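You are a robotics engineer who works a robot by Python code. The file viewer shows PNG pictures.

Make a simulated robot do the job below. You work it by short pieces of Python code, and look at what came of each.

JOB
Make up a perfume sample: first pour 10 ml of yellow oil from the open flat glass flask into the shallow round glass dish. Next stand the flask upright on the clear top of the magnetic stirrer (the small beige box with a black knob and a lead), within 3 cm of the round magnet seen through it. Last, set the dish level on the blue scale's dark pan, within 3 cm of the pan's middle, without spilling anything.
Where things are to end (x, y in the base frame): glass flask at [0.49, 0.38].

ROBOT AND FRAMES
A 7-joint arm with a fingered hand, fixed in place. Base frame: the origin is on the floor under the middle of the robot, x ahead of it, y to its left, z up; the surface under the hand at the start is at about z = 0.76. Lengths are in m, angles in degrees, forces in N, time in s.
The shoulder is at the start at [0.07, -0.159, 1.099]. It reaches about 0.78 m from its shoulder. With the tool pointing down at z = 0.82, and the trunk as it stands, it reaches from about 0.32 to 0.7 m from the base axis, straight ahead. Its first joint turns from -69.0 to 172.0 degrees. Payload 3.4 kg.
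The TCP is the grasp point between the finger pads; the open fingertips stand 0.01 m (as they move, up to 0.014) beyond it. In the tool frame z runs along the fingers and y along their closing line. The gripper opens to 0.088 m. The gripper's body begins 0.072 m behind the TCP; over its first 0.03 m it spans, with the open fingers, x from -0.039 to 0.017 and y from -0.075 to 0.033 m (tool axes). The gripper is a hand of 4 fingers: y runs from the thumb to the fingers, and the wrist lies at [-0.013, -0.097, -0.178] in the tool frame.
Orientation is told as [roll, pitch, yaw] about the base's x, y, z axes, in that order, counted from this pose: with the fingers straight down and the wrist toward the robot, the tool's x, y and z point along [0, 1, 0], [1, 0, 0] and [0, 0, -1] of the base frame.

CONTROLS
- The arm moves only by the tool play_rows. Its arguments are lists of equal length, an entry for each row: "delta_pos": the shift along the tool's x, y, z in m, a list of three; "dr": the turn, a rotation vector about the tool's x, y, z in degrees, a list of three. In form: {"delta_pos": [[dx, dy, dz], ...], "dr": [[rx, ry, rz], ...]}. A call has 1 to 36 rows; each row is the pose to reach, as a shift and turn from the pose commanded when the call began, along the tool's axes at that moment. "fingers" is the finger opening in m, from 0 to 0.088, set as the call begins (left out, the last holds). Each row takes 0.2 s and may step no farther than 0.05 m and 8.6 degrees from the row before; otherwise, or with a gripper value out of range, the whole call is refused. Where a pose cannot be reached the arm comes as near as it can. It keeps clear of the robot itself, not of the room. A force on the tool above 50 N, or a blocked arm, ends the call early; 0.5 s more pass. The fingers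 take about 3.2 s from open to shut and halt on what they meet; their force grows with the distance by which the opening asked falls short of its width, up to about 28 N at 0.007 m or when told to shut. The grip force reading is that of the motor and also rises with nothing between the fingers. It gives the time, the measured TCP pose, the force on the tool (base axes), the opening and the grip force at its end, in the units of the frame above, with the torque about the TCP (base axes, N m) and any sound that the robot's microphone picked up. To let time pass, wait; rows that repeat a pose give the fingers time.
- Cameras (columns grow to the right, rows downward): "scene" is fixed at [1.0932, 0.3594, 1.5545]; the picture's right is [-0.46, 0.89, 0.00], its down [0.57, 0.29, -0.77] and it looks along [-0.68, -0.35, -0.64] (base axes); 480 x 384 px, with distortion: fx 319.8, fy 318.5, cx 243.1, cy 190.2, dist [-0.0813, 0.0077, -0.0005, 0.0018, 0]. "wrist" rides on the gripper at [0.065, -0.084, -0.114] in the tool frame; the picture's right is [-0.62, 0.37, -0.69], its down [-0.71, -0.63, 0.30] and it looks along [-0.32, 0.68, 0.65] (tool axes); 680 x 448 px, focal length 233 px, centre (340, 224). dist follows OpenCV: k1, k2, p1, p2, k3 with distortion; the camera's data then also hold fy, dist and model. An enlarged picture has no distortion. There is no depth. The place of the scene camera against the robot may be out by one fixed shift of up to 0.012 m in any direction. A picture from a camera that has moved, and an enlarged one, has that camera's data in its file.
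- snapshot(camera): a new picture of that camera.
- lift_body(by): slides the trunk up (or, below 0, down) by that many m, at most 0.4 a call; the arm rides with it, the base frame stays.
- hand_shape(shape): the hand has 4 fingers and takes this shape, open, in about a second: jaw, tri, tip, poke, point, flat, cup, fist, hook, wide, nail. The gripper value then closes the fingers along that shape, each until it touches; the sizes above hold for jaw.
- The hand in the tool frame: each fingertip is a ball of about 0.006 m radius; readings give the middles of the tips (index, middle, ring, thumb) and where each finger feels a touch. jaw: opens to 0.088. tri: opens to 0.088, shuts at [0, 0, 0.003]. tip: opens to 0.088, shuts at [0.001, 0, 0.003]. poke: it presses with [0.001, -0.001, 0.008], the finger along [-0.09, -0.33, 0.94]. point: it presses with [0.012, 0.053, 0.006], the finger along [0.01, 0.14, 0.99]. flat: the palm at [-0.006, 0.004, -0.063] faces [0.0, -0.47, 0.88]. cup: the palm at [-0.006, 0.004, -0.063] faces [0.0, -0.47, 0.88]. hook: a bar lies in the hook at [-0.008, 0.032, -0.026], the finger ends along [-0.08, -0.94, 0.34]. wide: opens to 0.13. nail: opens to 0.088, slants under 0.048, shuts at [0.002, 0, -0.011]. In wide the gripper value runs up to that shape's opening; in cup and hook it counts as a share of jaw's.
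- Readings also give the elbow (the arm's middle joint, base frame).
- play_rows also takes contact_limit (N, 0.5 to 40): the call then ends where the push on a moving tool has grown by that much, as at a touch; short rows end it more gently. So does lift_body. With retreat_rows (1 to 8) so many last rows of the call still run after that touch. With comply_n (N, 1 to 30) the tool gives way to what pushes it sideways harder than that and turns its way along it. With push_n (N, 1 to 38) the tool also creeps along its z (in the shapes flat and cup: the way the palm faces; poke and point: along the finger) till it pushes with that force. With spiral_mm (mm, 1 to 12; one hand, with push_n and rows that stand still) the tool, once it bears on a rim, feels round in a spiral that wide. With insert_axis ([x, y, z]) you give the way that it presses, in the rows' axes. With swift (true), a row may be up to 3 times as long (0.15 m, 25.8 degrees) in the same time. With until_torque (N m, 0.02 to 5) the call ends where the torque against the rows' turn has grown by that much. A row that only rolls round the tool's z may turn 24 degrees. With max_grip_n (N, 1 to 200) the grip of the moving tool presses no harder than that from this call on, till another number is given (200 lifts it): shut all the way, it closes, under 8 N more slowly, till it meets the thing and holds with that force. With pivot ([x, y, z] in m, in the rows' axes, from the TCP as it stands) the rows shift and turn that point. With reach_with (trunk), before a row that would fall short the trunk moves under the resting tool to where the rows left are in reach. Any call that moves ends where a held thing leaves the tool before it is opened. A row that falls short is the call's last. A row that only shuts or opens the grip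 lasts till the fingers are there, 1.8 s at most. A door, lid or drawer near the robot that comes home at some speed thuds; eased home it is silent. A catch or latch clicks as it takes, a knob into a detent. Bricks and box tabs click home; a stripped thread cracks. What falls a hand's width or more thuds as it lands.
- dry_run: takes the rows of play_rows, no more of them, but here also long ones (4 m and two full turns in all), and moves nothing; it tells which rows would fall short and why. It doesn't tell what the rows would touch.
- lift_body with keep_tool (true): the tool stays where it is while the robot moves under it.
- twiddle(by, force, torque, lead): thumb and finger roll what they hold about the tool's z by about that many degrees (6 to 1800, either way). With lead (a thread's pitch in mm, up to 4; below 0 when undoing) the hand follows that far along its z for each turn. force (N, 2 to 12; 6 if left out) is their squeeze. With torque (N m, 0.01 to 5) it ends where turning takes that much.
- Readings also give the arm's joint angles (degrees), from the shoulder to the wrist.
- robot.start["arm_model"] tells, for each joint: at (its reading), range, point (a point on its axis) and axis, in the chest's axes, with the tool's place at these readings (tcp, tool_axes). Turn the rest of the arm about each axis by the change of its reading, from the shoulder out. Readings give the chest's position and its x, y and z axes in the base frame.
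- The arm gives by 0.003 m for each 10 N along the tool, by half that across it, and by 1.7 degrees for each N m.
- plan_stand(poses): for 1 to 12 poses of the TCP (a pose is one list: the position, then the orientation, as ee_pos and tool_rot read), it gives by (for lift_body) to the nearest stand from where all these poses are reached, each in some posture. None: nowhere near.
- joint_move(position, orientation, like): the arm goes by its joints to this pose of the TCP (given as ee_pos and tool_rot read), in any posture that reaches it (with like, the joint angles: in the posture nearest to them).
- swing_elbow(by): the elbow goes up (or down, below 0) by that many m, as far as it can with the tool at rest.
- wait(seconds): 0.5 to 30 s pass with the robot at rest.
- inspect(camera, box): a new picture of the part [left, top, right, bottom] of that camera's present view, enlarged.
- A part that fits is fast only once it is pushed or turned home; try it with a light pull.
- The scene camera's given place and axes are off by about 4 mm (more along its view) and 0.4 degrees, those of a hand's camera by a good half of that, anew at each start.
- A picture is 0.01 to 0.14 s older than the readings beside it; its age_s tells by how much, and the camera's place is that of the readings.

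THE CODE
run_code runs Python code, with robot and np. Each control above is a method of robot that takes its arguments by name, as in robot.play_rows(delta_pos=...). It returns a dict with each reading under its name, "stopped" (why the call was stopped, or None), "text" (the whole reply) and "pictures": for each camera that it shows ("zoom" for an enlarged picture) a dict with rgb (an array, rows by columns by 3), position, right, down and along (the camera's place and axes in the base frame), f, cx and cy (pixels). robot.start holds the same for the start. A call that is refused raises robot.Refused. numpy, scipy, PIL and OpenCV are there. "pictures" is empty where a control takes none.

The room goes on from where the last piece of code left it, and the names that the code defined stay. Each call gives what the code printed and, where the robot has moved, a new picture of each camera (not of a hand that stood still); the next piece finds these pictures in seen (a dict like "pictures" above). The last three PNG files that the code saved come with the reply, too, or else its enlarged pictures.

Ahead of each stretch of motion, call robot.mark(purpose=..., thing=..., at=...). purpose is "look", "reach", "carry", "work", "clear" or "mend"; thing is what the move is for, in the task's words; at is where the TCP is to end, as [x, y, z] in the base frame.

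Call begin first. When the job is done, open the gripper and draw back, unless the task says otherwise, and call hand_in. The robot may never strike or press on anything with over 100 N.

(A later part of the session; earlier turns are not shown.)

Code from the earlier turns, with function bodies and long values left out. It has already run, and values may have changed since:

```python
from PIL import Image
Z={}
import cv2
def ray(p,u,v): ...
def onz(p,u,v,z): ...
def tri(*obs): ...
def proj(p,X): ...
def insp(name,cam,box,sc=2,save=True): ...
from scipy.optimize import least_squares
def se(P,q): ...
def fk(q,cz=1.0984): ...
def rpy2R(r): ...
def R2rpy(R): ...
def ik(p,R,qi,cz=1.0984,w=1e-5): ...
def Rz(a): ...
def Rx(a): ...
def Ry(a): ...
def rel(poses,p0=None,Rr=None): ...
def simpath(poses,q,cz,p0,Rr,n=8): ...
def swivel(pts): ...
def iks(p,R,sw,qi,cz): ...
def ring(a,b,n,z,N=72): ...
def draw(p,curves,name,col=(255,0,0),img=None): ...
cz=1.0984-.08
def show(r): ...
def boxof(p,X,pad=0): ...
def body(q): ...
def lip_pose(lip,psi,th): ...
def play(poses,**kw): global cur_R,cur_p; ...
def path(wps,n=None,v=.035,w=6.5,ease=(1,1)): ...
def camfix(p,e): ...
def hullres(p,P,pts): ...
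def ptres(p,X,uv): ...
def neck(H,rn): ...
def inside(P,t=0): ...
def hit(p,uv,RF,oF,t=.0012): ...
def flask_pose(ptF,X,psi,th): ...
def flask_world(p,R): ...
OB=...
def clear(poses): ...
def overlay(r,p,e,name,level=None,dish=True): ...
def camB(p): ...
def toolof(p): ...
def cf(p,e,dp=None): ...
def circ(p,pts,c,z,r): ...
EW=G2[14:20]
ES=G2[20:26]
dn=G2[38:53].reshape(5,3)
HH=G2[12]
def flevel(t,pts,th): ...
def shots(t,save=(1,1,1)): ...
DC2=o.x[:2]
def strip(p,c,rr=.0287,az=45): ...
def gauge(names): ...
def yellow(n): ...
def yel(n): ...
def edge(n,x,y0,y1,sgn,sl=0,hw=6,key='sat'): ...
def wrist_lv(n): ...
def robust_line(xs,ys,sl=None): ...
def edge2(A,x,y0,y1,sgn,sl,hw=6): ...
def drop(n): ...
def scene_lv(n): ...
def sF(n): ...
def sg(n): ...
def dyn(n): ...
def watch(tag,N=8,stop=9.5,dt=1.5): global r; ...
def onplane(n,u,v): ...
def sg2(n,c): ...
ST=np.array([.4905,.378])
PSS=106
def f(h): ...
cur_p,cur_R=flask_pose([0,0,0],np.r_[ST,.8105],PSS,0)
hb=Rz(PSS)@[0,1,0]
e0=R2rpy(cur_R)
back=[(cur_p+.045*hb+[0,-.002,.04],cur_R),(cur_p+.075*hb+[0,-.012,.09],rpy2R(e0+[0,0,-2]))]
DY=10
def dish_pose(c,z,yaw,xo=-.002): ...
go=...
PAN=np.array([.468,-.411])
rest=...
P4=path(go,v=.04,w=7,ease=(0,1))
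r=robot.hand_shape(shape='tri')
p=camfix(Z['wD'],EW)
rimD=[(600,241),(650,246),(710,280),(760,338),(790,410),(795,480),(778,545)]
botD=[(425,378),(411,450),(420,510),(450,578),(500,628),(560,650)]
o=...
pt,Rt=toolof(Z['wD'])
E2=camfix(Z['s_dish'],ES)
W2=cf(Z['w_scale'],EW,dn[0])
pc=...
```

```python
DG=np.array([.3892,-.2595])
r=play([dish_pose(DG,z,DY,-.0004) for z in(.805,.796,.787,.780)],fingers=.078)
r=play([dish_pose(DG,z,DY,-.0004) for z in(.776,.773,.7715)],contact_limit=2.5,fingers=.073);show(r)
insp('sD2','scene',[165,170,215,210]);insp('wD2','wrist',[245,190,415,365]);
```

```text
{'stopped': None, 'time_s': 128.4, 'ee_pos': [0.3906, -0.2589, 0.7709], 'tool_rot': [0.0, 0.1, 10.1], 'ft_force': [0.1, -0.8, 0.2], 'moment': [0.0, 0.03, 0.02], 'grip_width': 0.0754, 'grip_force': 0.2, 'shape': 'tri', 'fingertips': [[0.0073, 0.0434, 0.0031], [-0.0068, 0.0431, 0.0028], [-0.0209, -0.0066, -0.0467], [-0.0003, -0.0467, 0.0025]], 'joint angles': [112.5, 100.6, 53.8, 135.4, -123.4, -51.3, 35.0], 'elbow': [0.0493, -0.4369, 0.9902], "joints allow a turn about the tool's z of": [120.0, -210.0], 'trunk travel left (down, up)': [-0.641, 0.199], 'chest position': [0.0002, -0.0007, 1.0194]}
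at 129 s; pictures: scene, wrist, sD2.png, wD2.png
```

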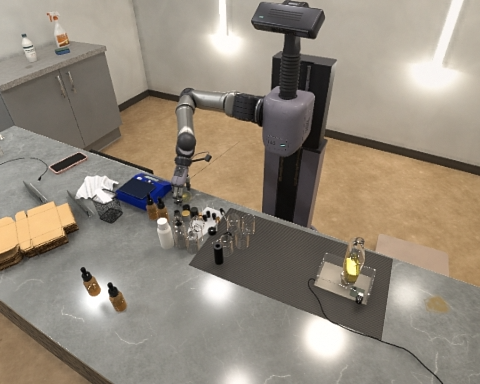

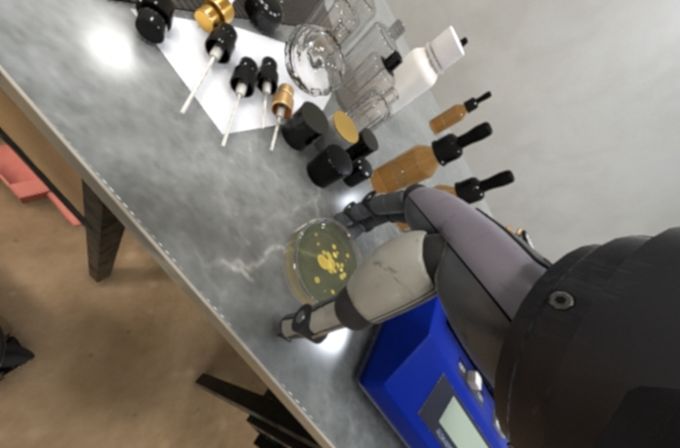

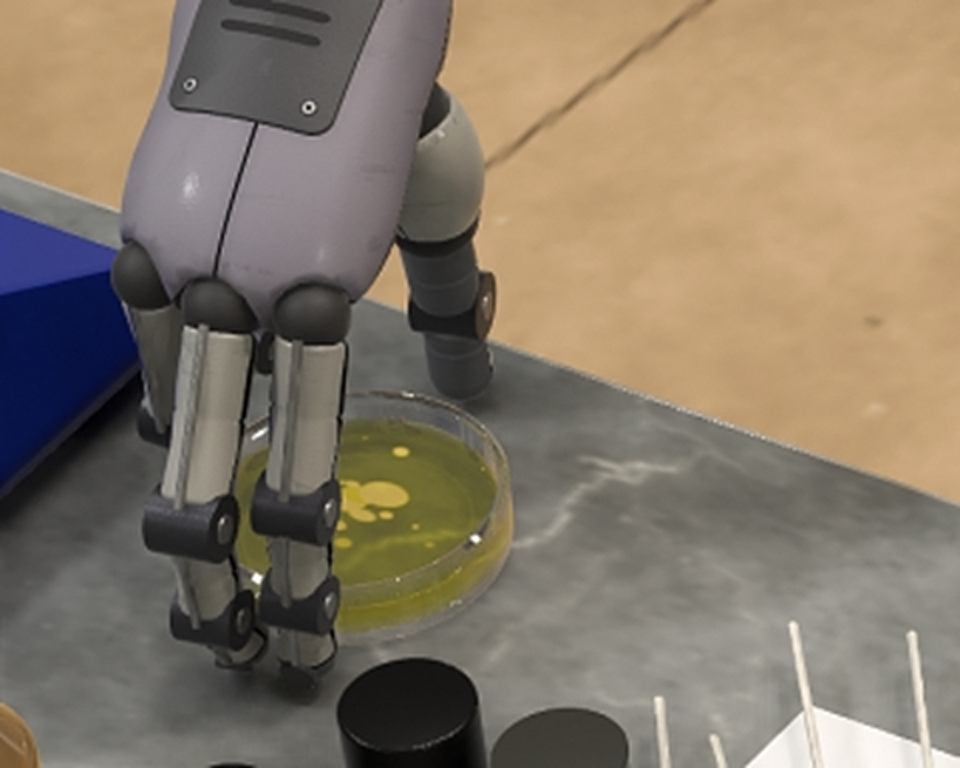

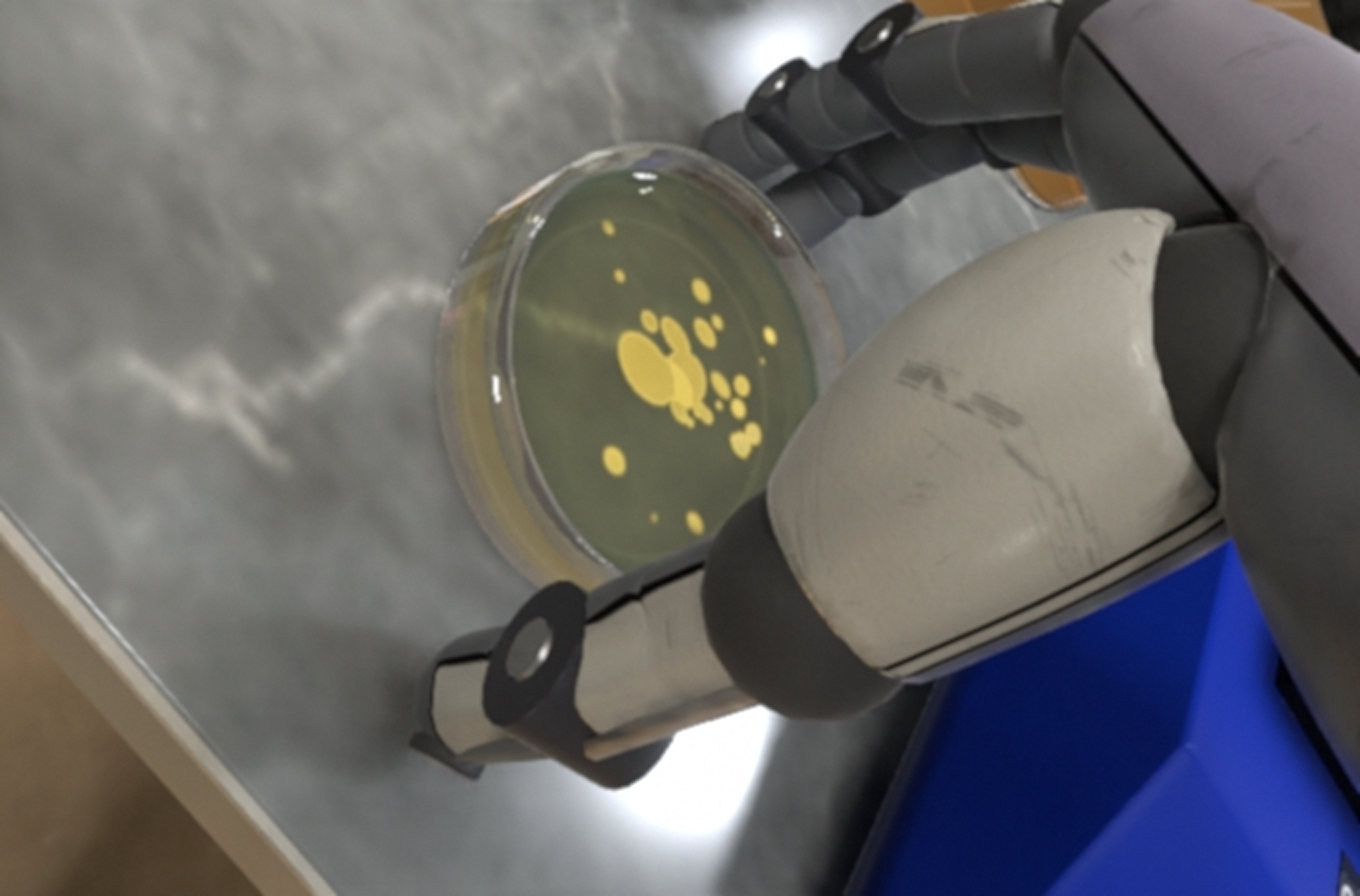

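```python
r=play([(cur_p,cur_R)]*2,fingers=0.0,max_grip_n=6);show(r)
insp('sD3','scene',[165,170,215,210]);insp('wD3','wrist',[245,190,415,365]);
```

```text
{'stopped': None, 'time_s': 131.1, 'ee_pos': [0.3906, -0.2587, 0.7709], 'tool_rot': [0.0, 0.1, 10.1], 'ft_force': [0.5, -1.1, -0.8], 'mean force': [0.17, -0.08, -0.04], 'moment': [0.02, 0.0, -0.02], 'grip_width': 0.0546, 'grip_force': 6.0, 'shape': 'tri', 'fingertips': [[0.0066, 0.0325, 0.0029], [-0.0067, 0.0331, 0.0031], [-0.0212, -0.0062, -0.0522], [0.0005, -0.0353, 0.0024]], 'touch': [[0.0052, 0.0278, 0.003], [-0.0073, 0.0277, 0.003], None, [-0.0017, -0.0311, 0.0022]], 'joint angles': [112.5, 100.6, 53.8, 135.5, -123.4, -51.3, 35.0], 'elbow': [0.0493, -0.4369, 0.9902], "joints allow a turn about the tool's z of": [120.0, -210.0], 'trunk travel left (down, up)': [-0.641, 0.199], 'chest position': [0.0002, -0.0007, 1.0194]}
at 132 s; pictures: scene, wrist, sD3.png, wD3.png
```

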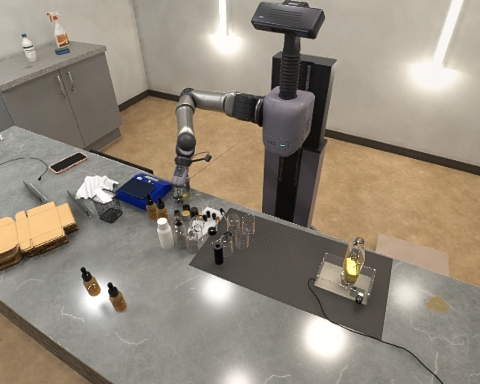

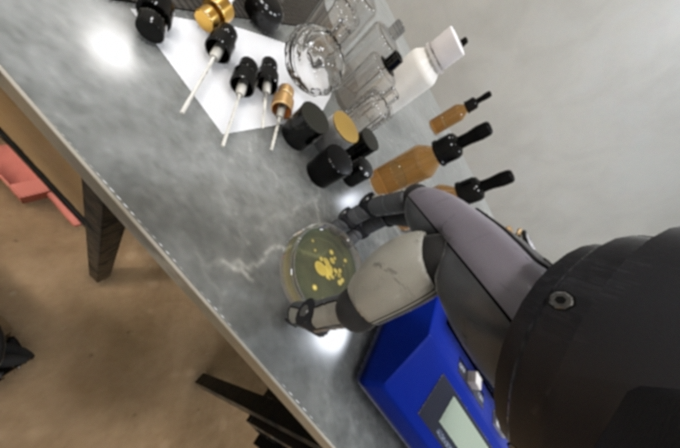

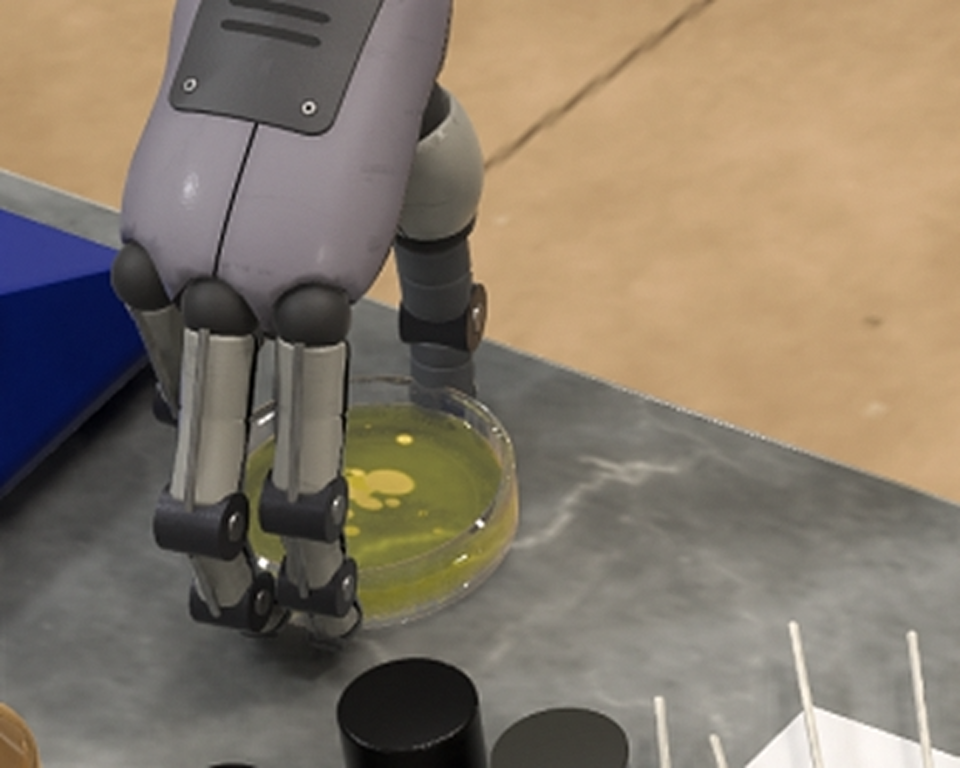

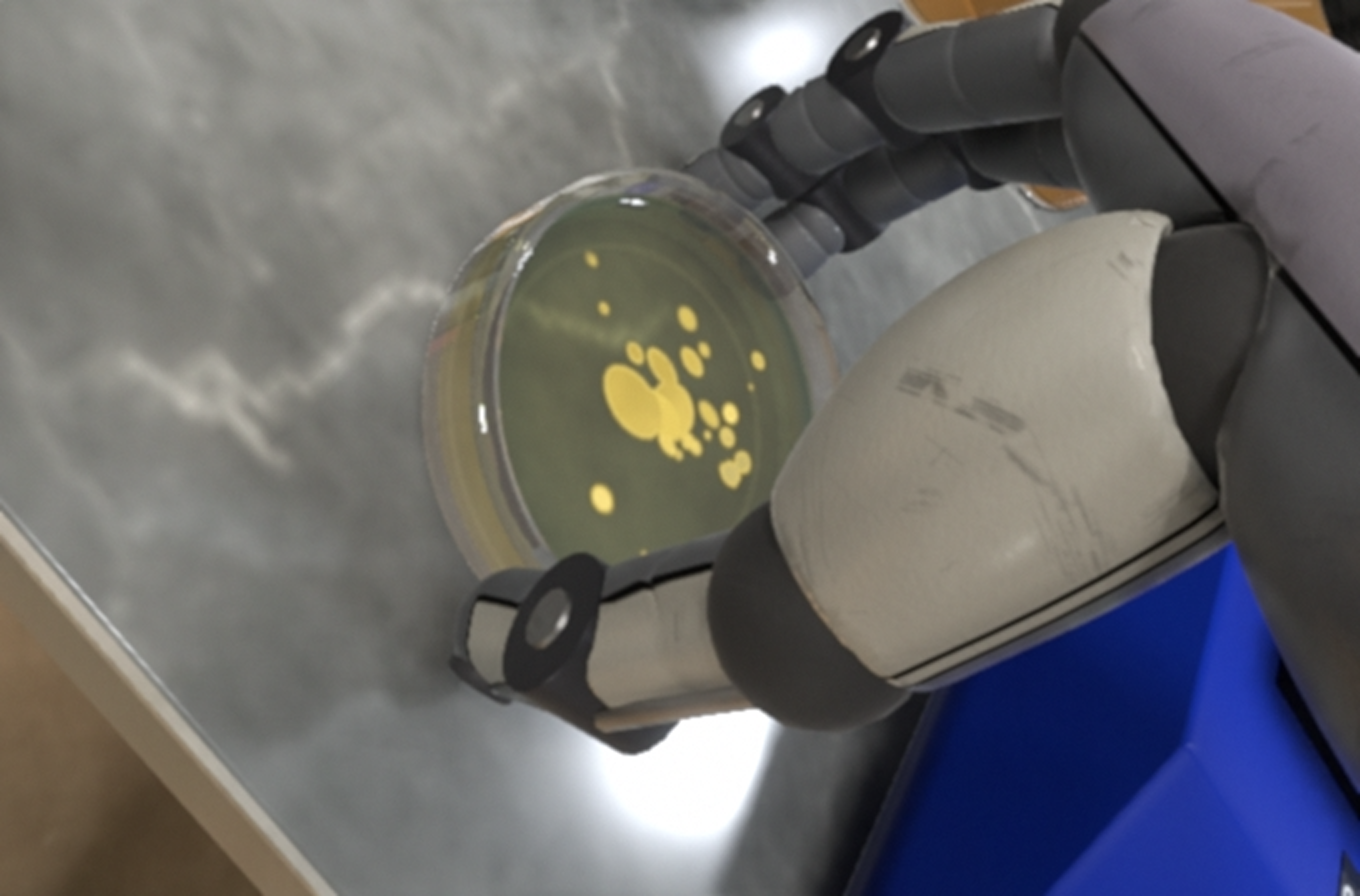

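```python
robot.mark(purpose='carry',thing='glass dish',at=[.468,-.411,.821])
r=play([dish_pose(DG,.7715+dz,DY,-.0004) for dz in(.001,.003,.006,.010,.015,.020,.024,.026)]);show(r)
insp('sD4','scene',[165,165,215,205]);insp('wD4','wrist',[245,190,415,365]);
```

```text
{'stopped': None, 'time_s': 133.7, 'ee_pos': [0.39, -0.2573, 0.7979], 'tool_rot': [0.0, 0.1, 10.1], 'ft_force': [-0.1, -0.7, -0.5], 'moment': [0.04, 0.04, -0.02], 'grip_width': 0.0546, 'grip_force': 6.1, 'shape': 'tri', 'fingertips': [[0.0066, 0.0325, 0.0029], [-0.0067, 0.0331, 0.0031], [-0.0214, -0.004, -0.0548], [0.0005, -0.0353, 0.0024]], 'touch': [[0.0061, 0.0277, 0.003], [-0.0073, 0.0286, 0.0024], None, [0.0008, -0.0305, 0.0025]], 'joint angles': [114.8, 101.7, 57.7, 137.0, -118.3, -56.1, 32.8], 'elbow': [0.0465, -0.4392, 0.9922], "joints allow a turn about the tool's z of": [120.0, -210.0], 'trunk travel left (down, up)': [-0.641, 0.199], 'chest position': [0.0003, -0.0007, 1.0194]}
at 134 s; pictures: scene, wrist, sD4.png, wD4.png
```

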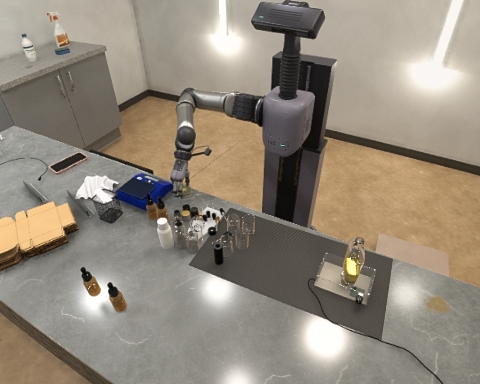

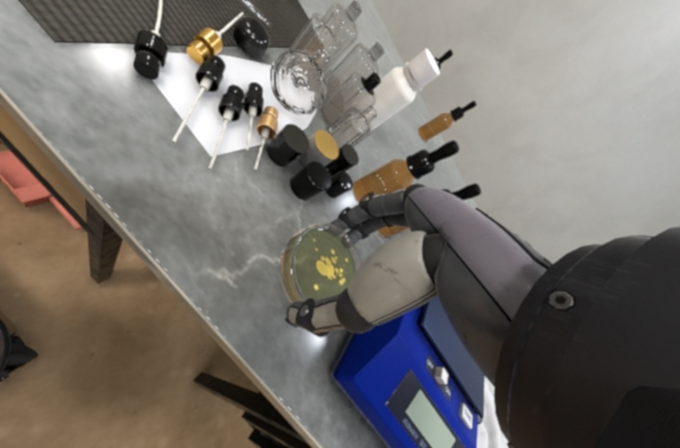

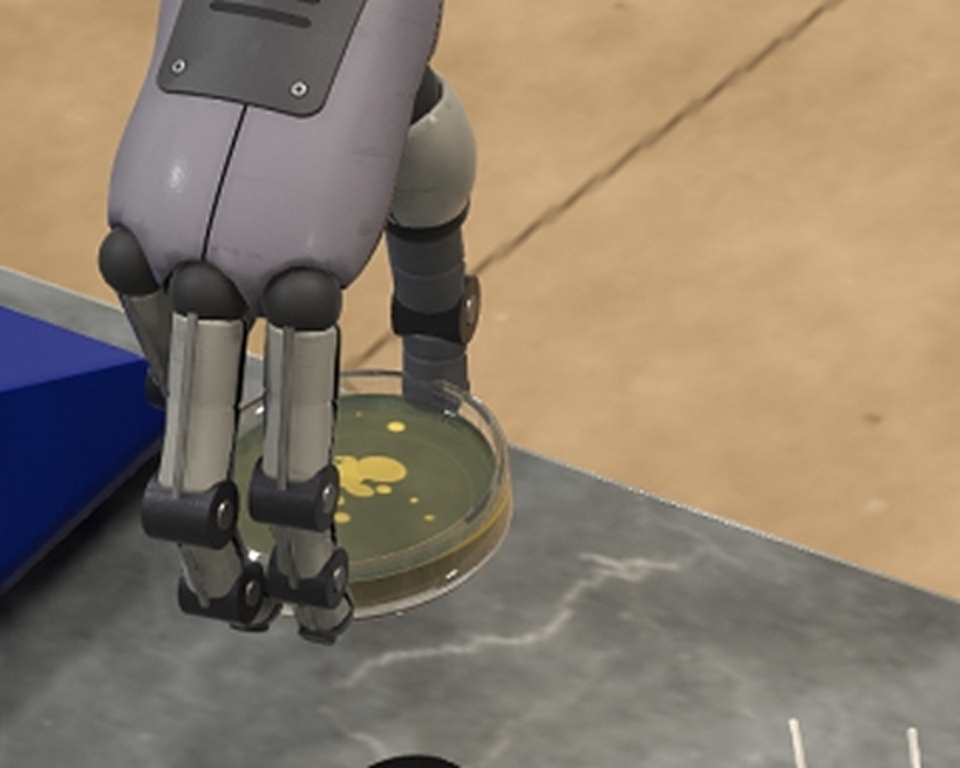

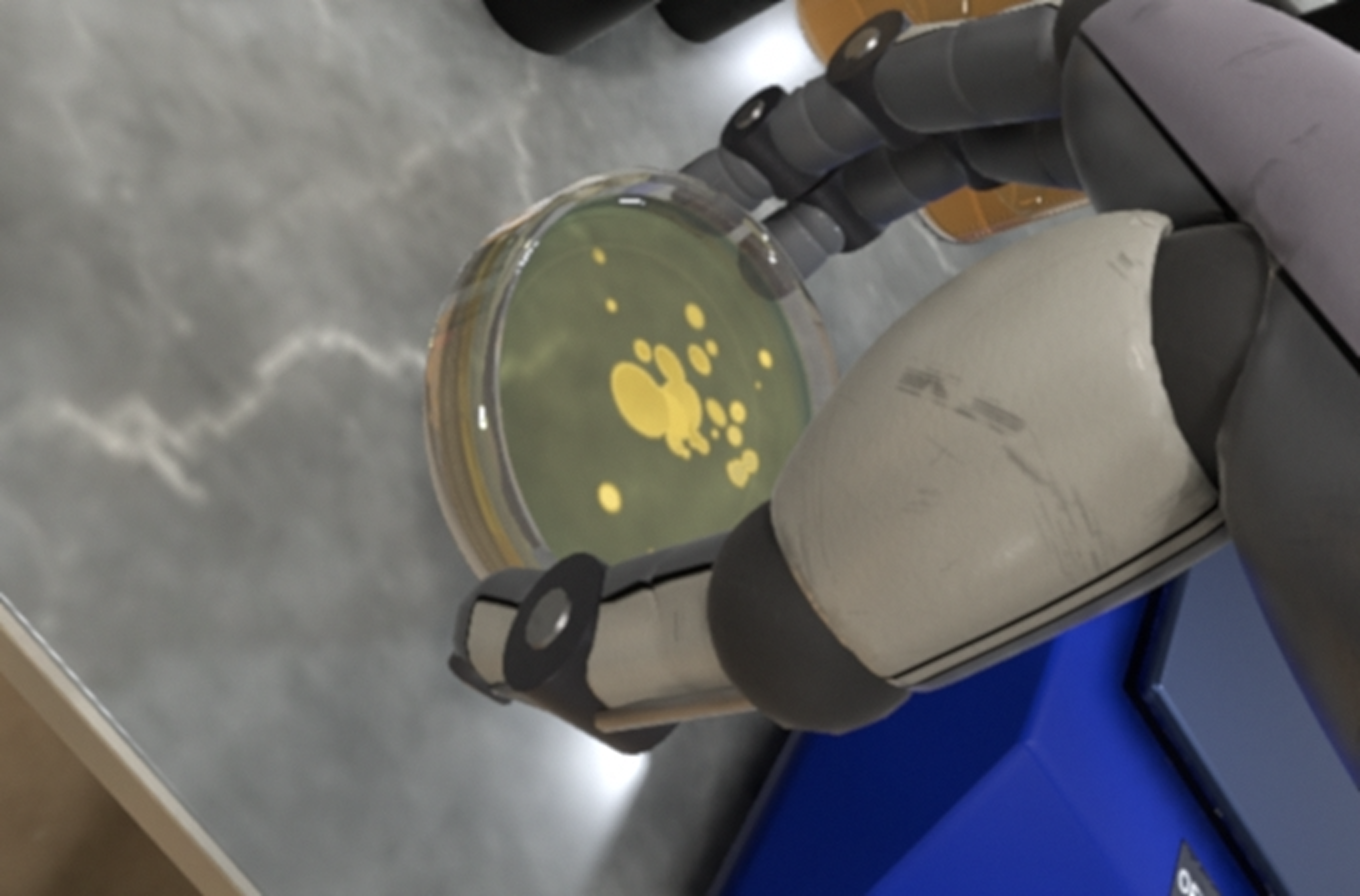

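```python
PAN=np.array([.4682,-.4112])
def ss(t,a,b):
    u=np.clip((t-a)/(b-a),0,1);return u*u*(3-2*u)
P5=[]
for t in np.linspace(0,1,31)[1:]:
    z=.7975+(.846-.7975)*ss(t,0,.36)-.014*ss(t,.72,1)
    c=np.array([DG[0]+(PAN[0]-DG[0])*ss(t,.25,1),DG[1]+(PAN[1]-DG[1])*ss(t,.15,1)])
    P5.append(dish_pose(c,z,DY+25*ss(t,.15,1),-.0004))
dm={}
for p,R in P5:
    P=np.vstack([ring(.031,.031,2,.012),[[x,y,z] for x in(-.039,.02) for y in(-.05,.058) for z in(-.06,-.03,0)]])@R.T+p
    for k in('scale','scalef','drop1','drop2','basket'):
        lo,hi=OB[k];dm[k]=min(dm.get(k,9),round(float(np.linalg.norm(np.maximum(0,np.maximum(np.array(lo)-P,P-hi)),axis=1).min()),3))
tx=robot.dry_run(**rel(P5))['text'];print(dm,tx)
assert min(dm.values())>.005 and 'every row' in tx
r=play(P5);show(r)
insp('sP','scene',[110,155,185,215]);insp('wP','wrist',[215,160,445,390]);
```

```text
{'scale': 0.009, 'scalef': 0.019, 'drop1': 0.027, 'drop2': 0.048, 'basket': 0.019} every row is in reach
fingertips at the last pose, as now bent (base frame): [[0.49, -0.387, 0.829], [0.499, -0.397, 0.829], [0.477, -0.43, 0.887], [0.439, -0.431, 0.829]]
{'stopped': None, 'time_s': 141.1, 'ee_pos': [0.4689, -0.412, 0.8327], 'tool_rot': [-0.4, -0.2, 34.9], 'ft_force': [0.2, 0.4, -0.3], 'moment': [0.02, 0.03, 0.0], 'grip_width': 0.0545, 'grip_force': 6.1, 'shape': 'tri', 'fingertips': [[0.0066, 0.0325, 0.0029], [-0.0067, 0.0319, 0.0031], [-0.0214, -0.004, -0.0548], [0.0013, -0.0343, 0.0027]], 'touch': [[0.0062, 0.0278, 0.0028], [-0.0072, 0.0284, 0.0028], None, [0.0, -0.0313, 0.0017]], 'joint angles': [116.5, 88.7, 61.5, 87.4, -65.0, -58.9, -43.8], 'elbow': [0.1052, -0.4396, 1.0201], "joints allow a turn about the tool's z of": [210.0, -120.0], 'trunk travel left (down, up)': [-0.641, 0.199], 'chest position': [0.0005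, -0.0011, 1.0199]}
at 141 s; pictures: scene, wrist, sP.png, wP.png
```

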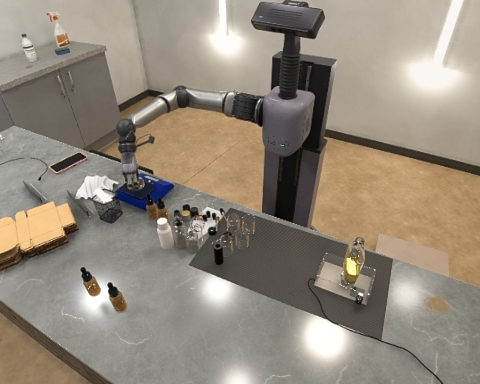

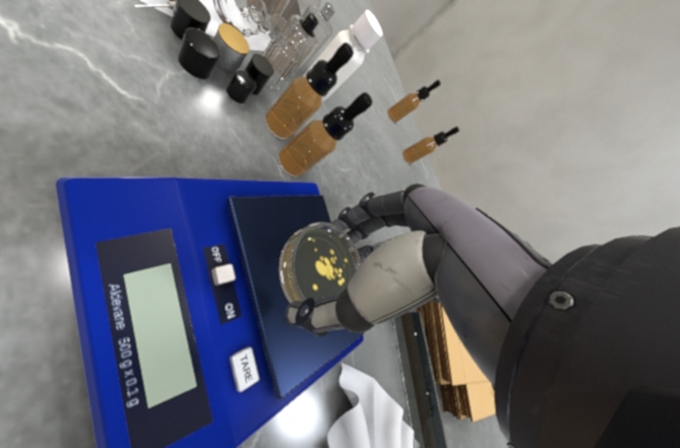

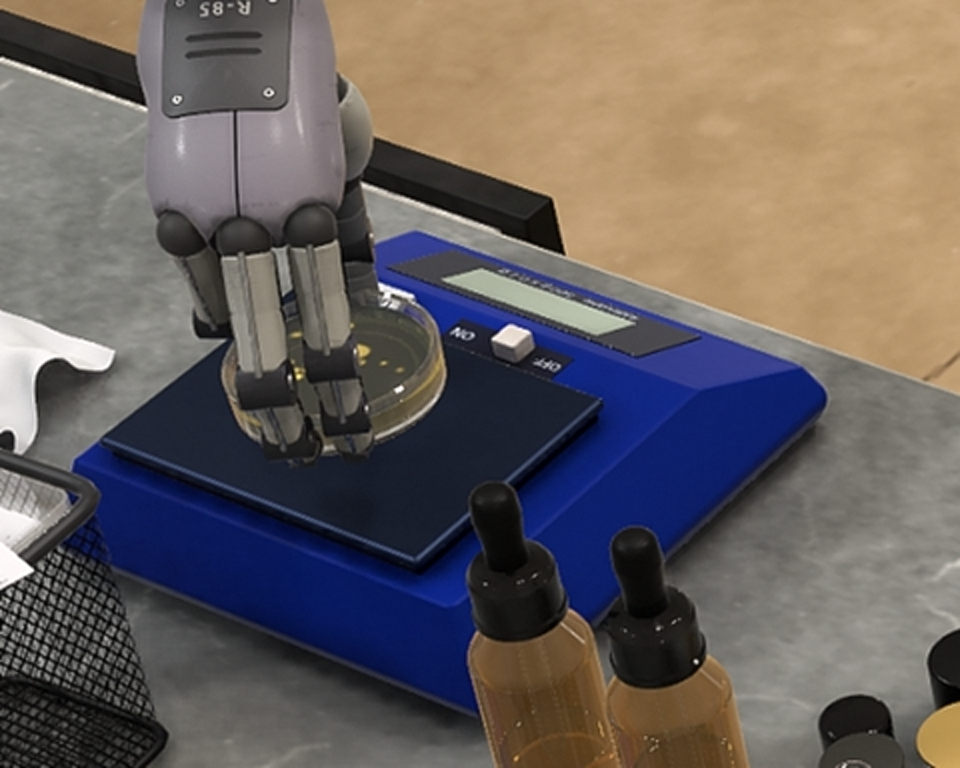

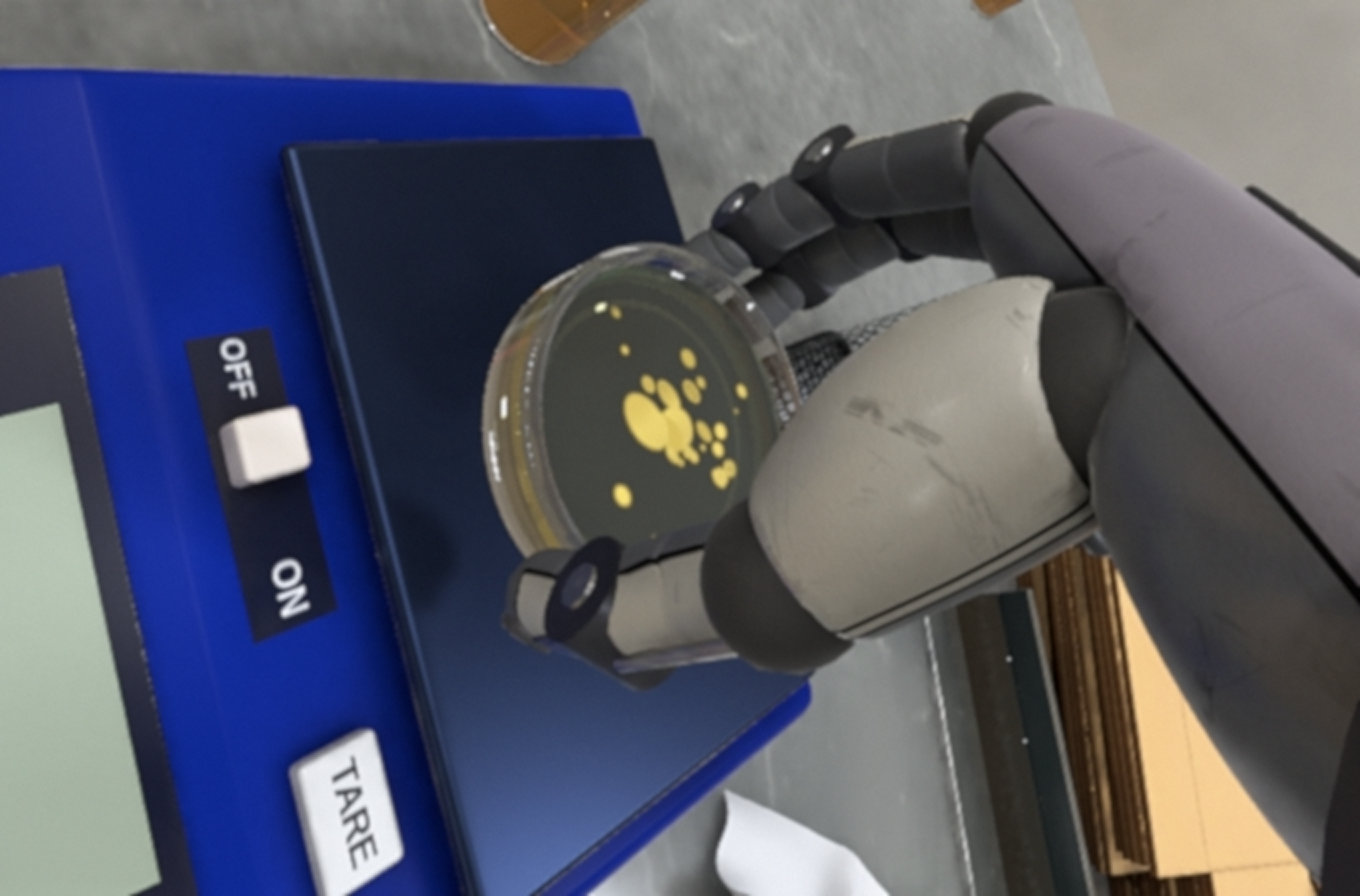

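```python
a=camfix(Z['wP'],EW);b=camfix(Z['sP'],ES)
cc=[tri((a,*u),(b,*v)) for u,v in(((294,148),(601,399)),((652,139),(418,557)))];print(cc)
zp=np.mean([c[0][2] for c in cc]);assert abs(zp-.809)<.003
zz=np.r_[.830,.827,np.arange(.825,zp+.0112-.0035,-.001)]
r=play([dish_pose(PAN,z,35,-.0004) for z in zz],contact_limit=1.5);show(r);print(zz)
r=robot.wait(seconds=.6);print(r['mean force'],r['ee_pos'])
insp('sP2','scene',[118,165,168,205]);insp('wP2','wrist',[245,190,415,365]);
```

```text
[(array([ 0.4268, -0.3525,  0.8087]), [0.0005, 0.0005]), (array([ 0.5072, -0.3527,  0.8091]), [0.0004, 0.0004])]
STOPPED stopped in row 10: the force on the tool changed by as much as was asked; the commanded pose now lies on the row's line, as far along as the tool got
{'stopped': "stopped in row 10: the force on the tool changed by as much as was asked; the commanded pose now lies on the row's line, as far along as the tool got", 'time_s': 143.6, 'ee_pos': [0.4684, -0.4105, 0.8231], 'tool_rot': [-0.4, -0.1, 34.9], 'ft_force': [-0.8, -0.5, -0.2], 'moment': [-0.02, 0.0, 0.01], 'grip_width': 0.0545, 'grip_force': 6.0, 'shape': 'tri', 'fingertips': [[0.0066, 0.0325, 0.0029], [-0.0067, 0.0319, 0.0031], [-0.0214, -0.004, -0.0548], [0.0013, -0.0343, 0.0027]], 'touch': [[0.0061, 0.0279, 0.0032], [-0.0068, 0.0282, 0.003], None, [0.0006, -0.0309, 0.0015]], 'joint angles': [115.6, 88.7, 60.5, 87.5, -64.5, -57.3, -44.5], 'elbow': [0.1045, -0.4378, 1.0204], "joints allow a turn about the tool's z of": [210.0, -120.0], 'trunk travel left (down, up)': [-0.642, 0.198], 'chest position': [0.0005, -0.0009, 1.0199], 'stopped in row 10': "the force on the tool changed by as much as was asked; the commanded pose now lies on the row's line, as far along as the tool got"}
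[0.83  0.827 0.825 0.824 0.823 0.822 0.821 0.82  0.819 0.818 0.817]
[0.3, -0.41, 0.33] [0.4684, -0.4105, 0.8231]
at 144 s; pictures: scene, wrist, sP2.png, wP2.png
```

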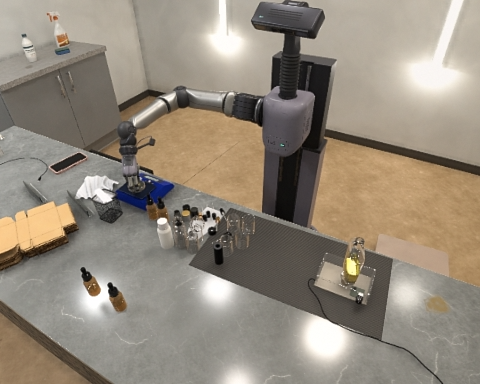

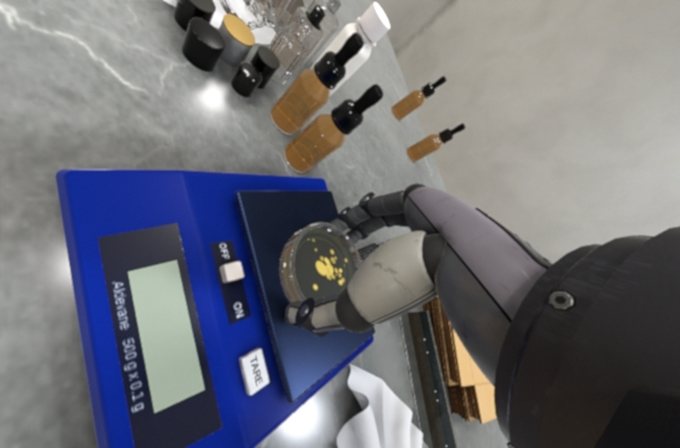

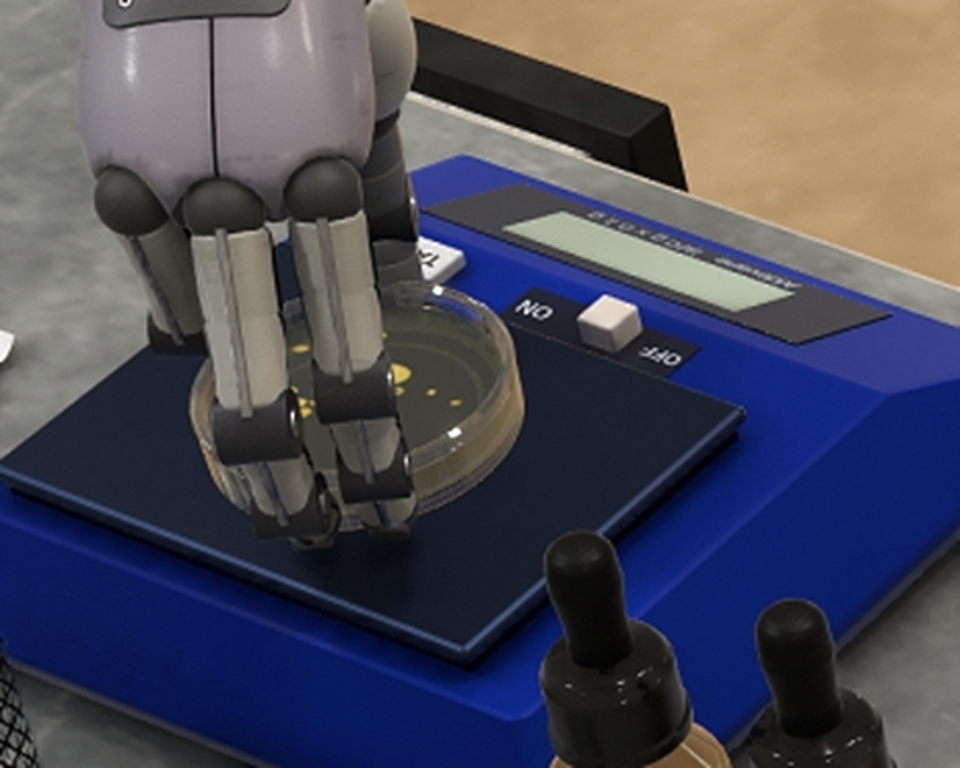

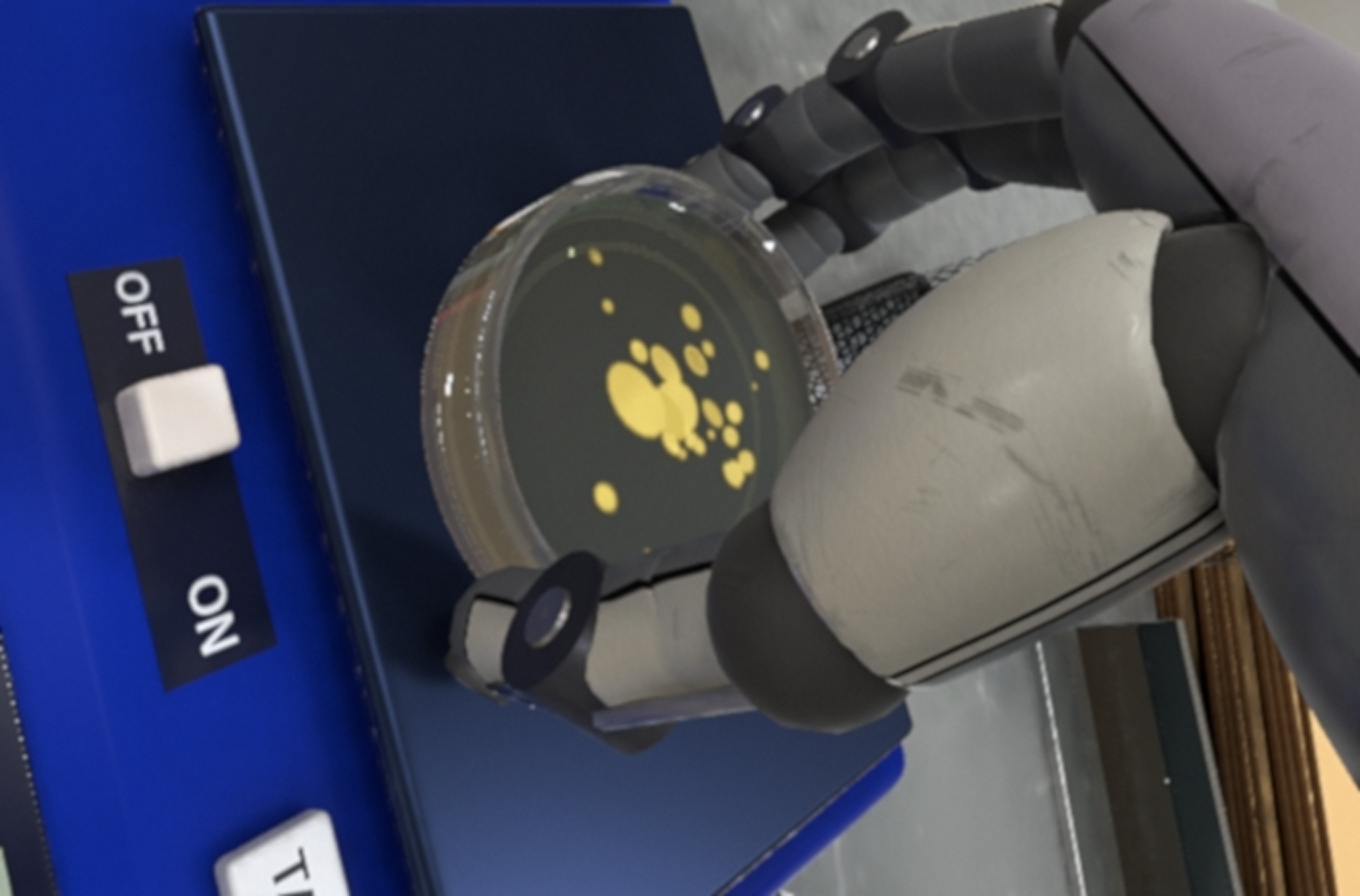

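```python
endp=cur_p+[-.01,0,.16]
robot.mark(purpose='clear',thing='glass dish',at=endp.round(3).tolist())
r=play([(cur_p,cur_R)],fingers=.074);print(r['grip_width'],r['fingertips'],r.get('touch'),r.get('sound'))
assert r['grip_width']>.067 and r.get('touch') is None
p0=cur_p.copy()
r=play([(p0+[-.01*ss(dz,.04,.16),0,dz],cur_R) for dz in(.004,.013,.03,.055,.085,.115,.14,.155,.16)]);show(r)
insp('sE','scene',[112,163,182,219]);insp('wE','wrist',[130,220,340,400]);insp('sEf','scene',[305,225,395,305]);
```

```text
0.0737 [[0.0064, 0.0423, 0.0028], [-0.0072, 0.0438, 0.0044], [-0.021, -0.0061, -0.0484], [-0.0003, -0.0435, 0.0024]] None None
{'stopped': None, 'time_s': 147.7, 'ee_pos': [0.4589, -0.411, 0.9817], 'tool_rot': [-0.3, -0.1, 34.9], 'ft_force': [0.1, -0.3, 0.0], 'moment': [0.0, 0.01, -0.01], 'grip_width': 0.0737, 'grip_force': 0.2, 'shape': 'tri', 'fingertips': [[0.0064, 0.0423, 0.0028], [-0.0072, 0.0438, 0.0044], [-0.0215, -0.0061, -0.0468], [-0.0003, -0.0435, 0.0024]], 'joint angles': [130.9, 84.4, 71.4, 82.6, -67.7, -81.8, -34.5], 'elbow': [0.1155, -0.4336, 1.0467], "joints allow a turn about the tool's z of": [200.0, -60.0], 'trunk travel left (down, up)': [-0.642, 0.198], 'chest position': [0.0013, -0.0014, 1.0206]}
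at 148 s; pictures: scene, wrist, sE.png, wE.png, sEf.png
```

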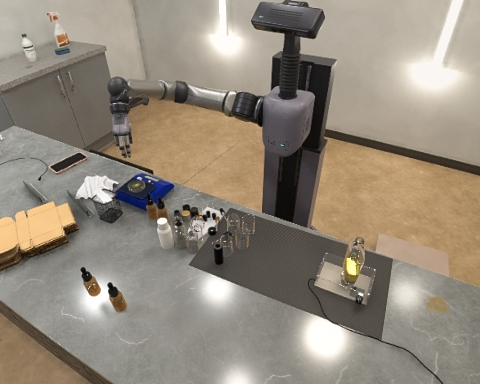

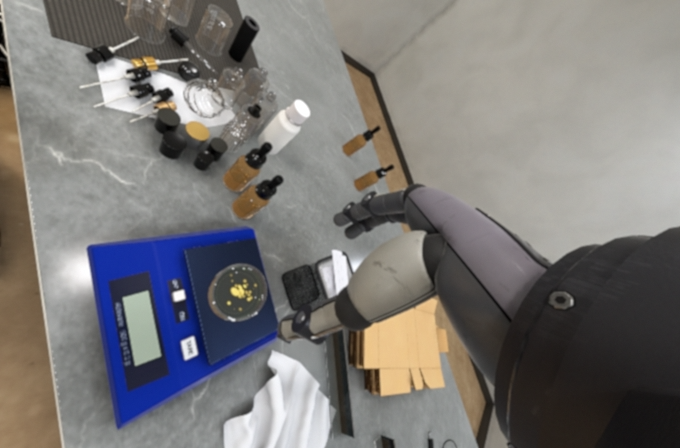

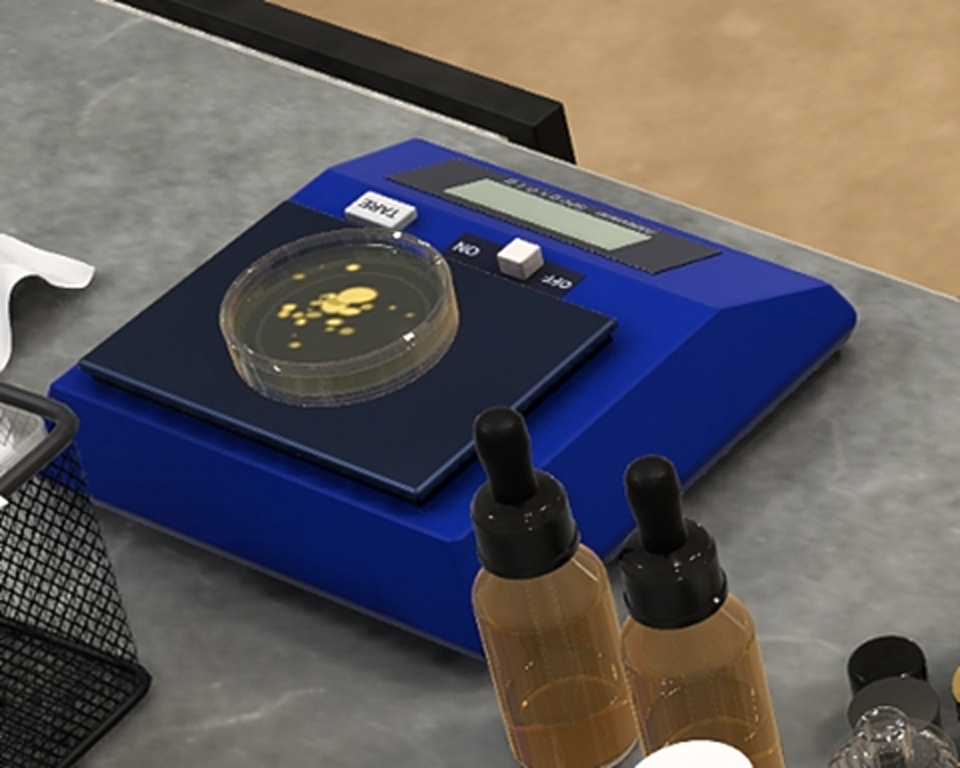

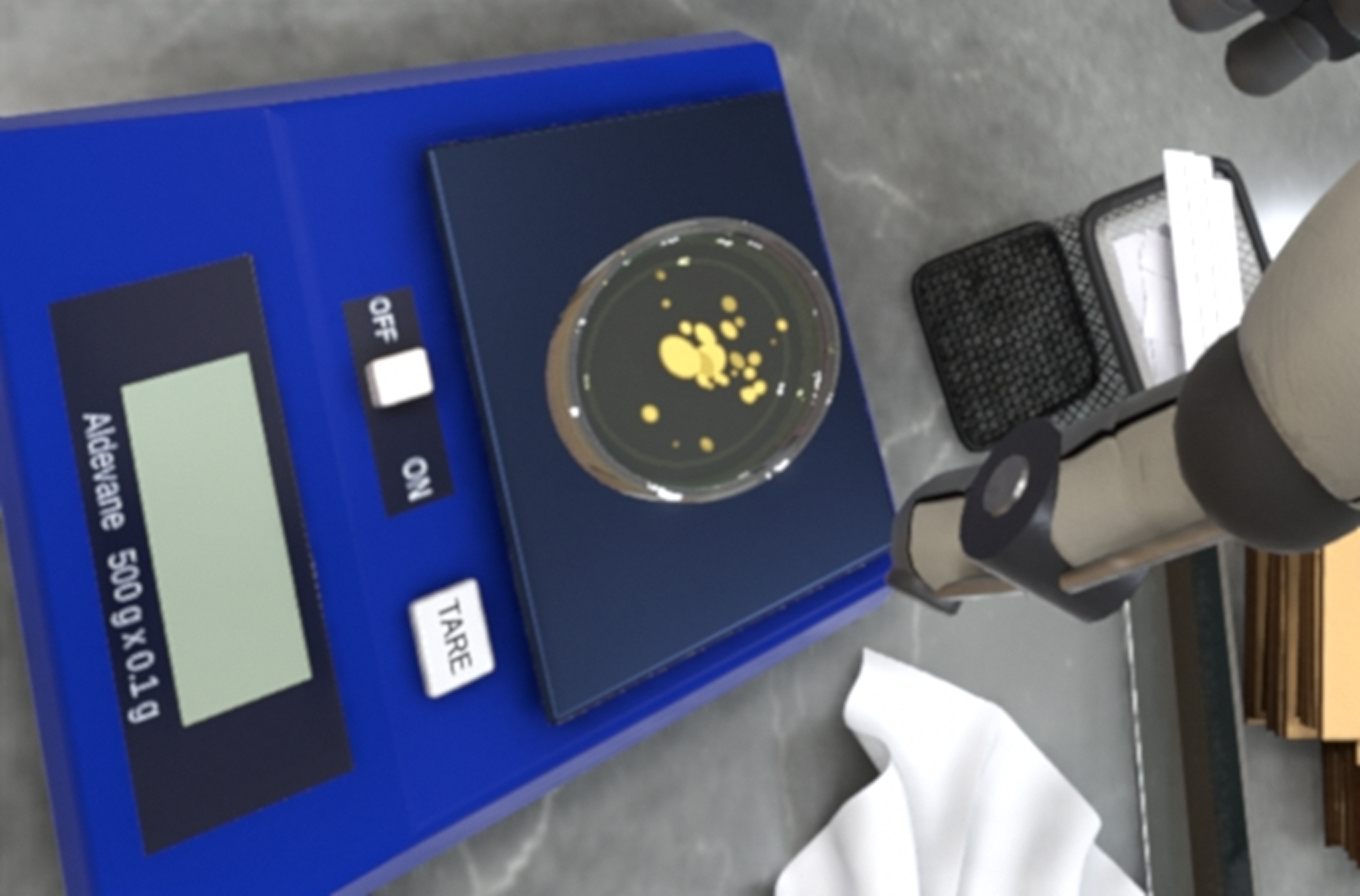

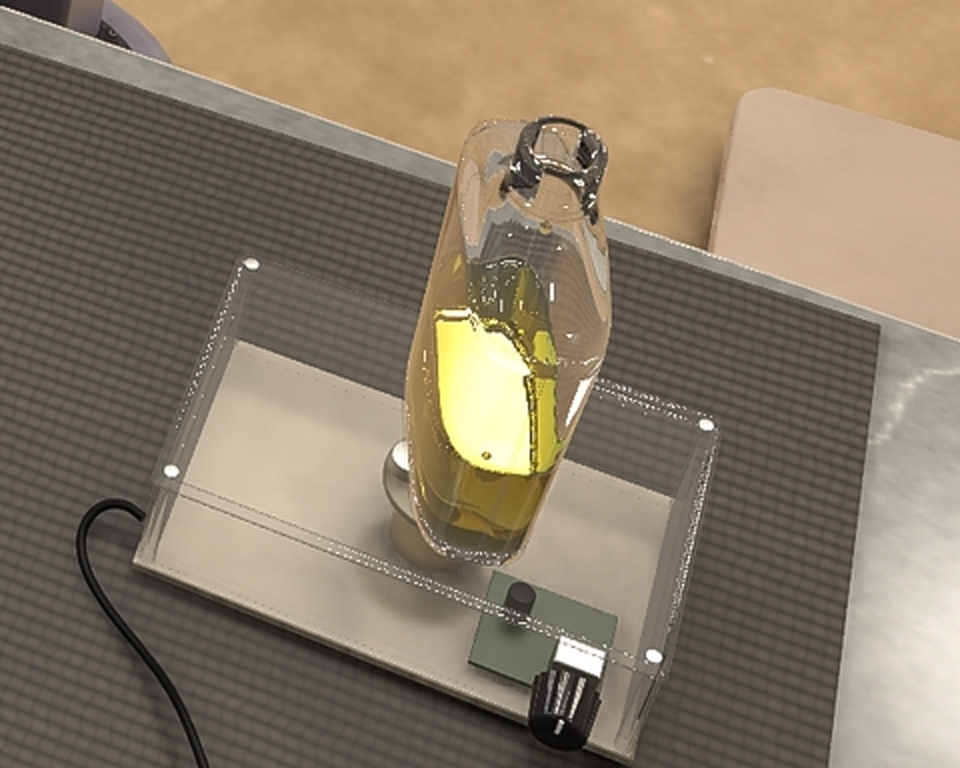

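```python
a=camfix(Z['wE'],EW);b=camfix(Z['sE'],ES)
print('dish rim centre',tri((a,706,358),(b,337,301)),'pan',(onz(a,782,93,.809)+onz(a,556,718,.809))/2)
print('flask',onz(camfix(Z['sEf'],ES),562,150,.8105+HH))
insp('s_left2','scene',[0,150,240,342],sc=1,save=False);insp('s_right2','scene',[210,170,450,362],sc=1,save=False)
Image.fromarray(cv2.resize(np.vstack([np.hstack([Z['s_left']['rgb'],Z['s_right']['rgb']]),np.hstack([Z['s_left2']['rgb'],Z['s_right2']['rgb']])]),None,fx=1.6,fy=1.6,interpolation=cv2.INTER_CUBIC)).save('cmp.png')
insp('wT','wrist',[0,80,280,265]);
```

```text
dish rim centre (array([ 0.4668, -0.4117,  0.8218]), [0.001, 0.001]) pan [ 0.4666 -0.4106  0.809 ]
flask [0.4915 0.3759 0.9485]
at 148 s; pictures: cmp.png, wT.png
```

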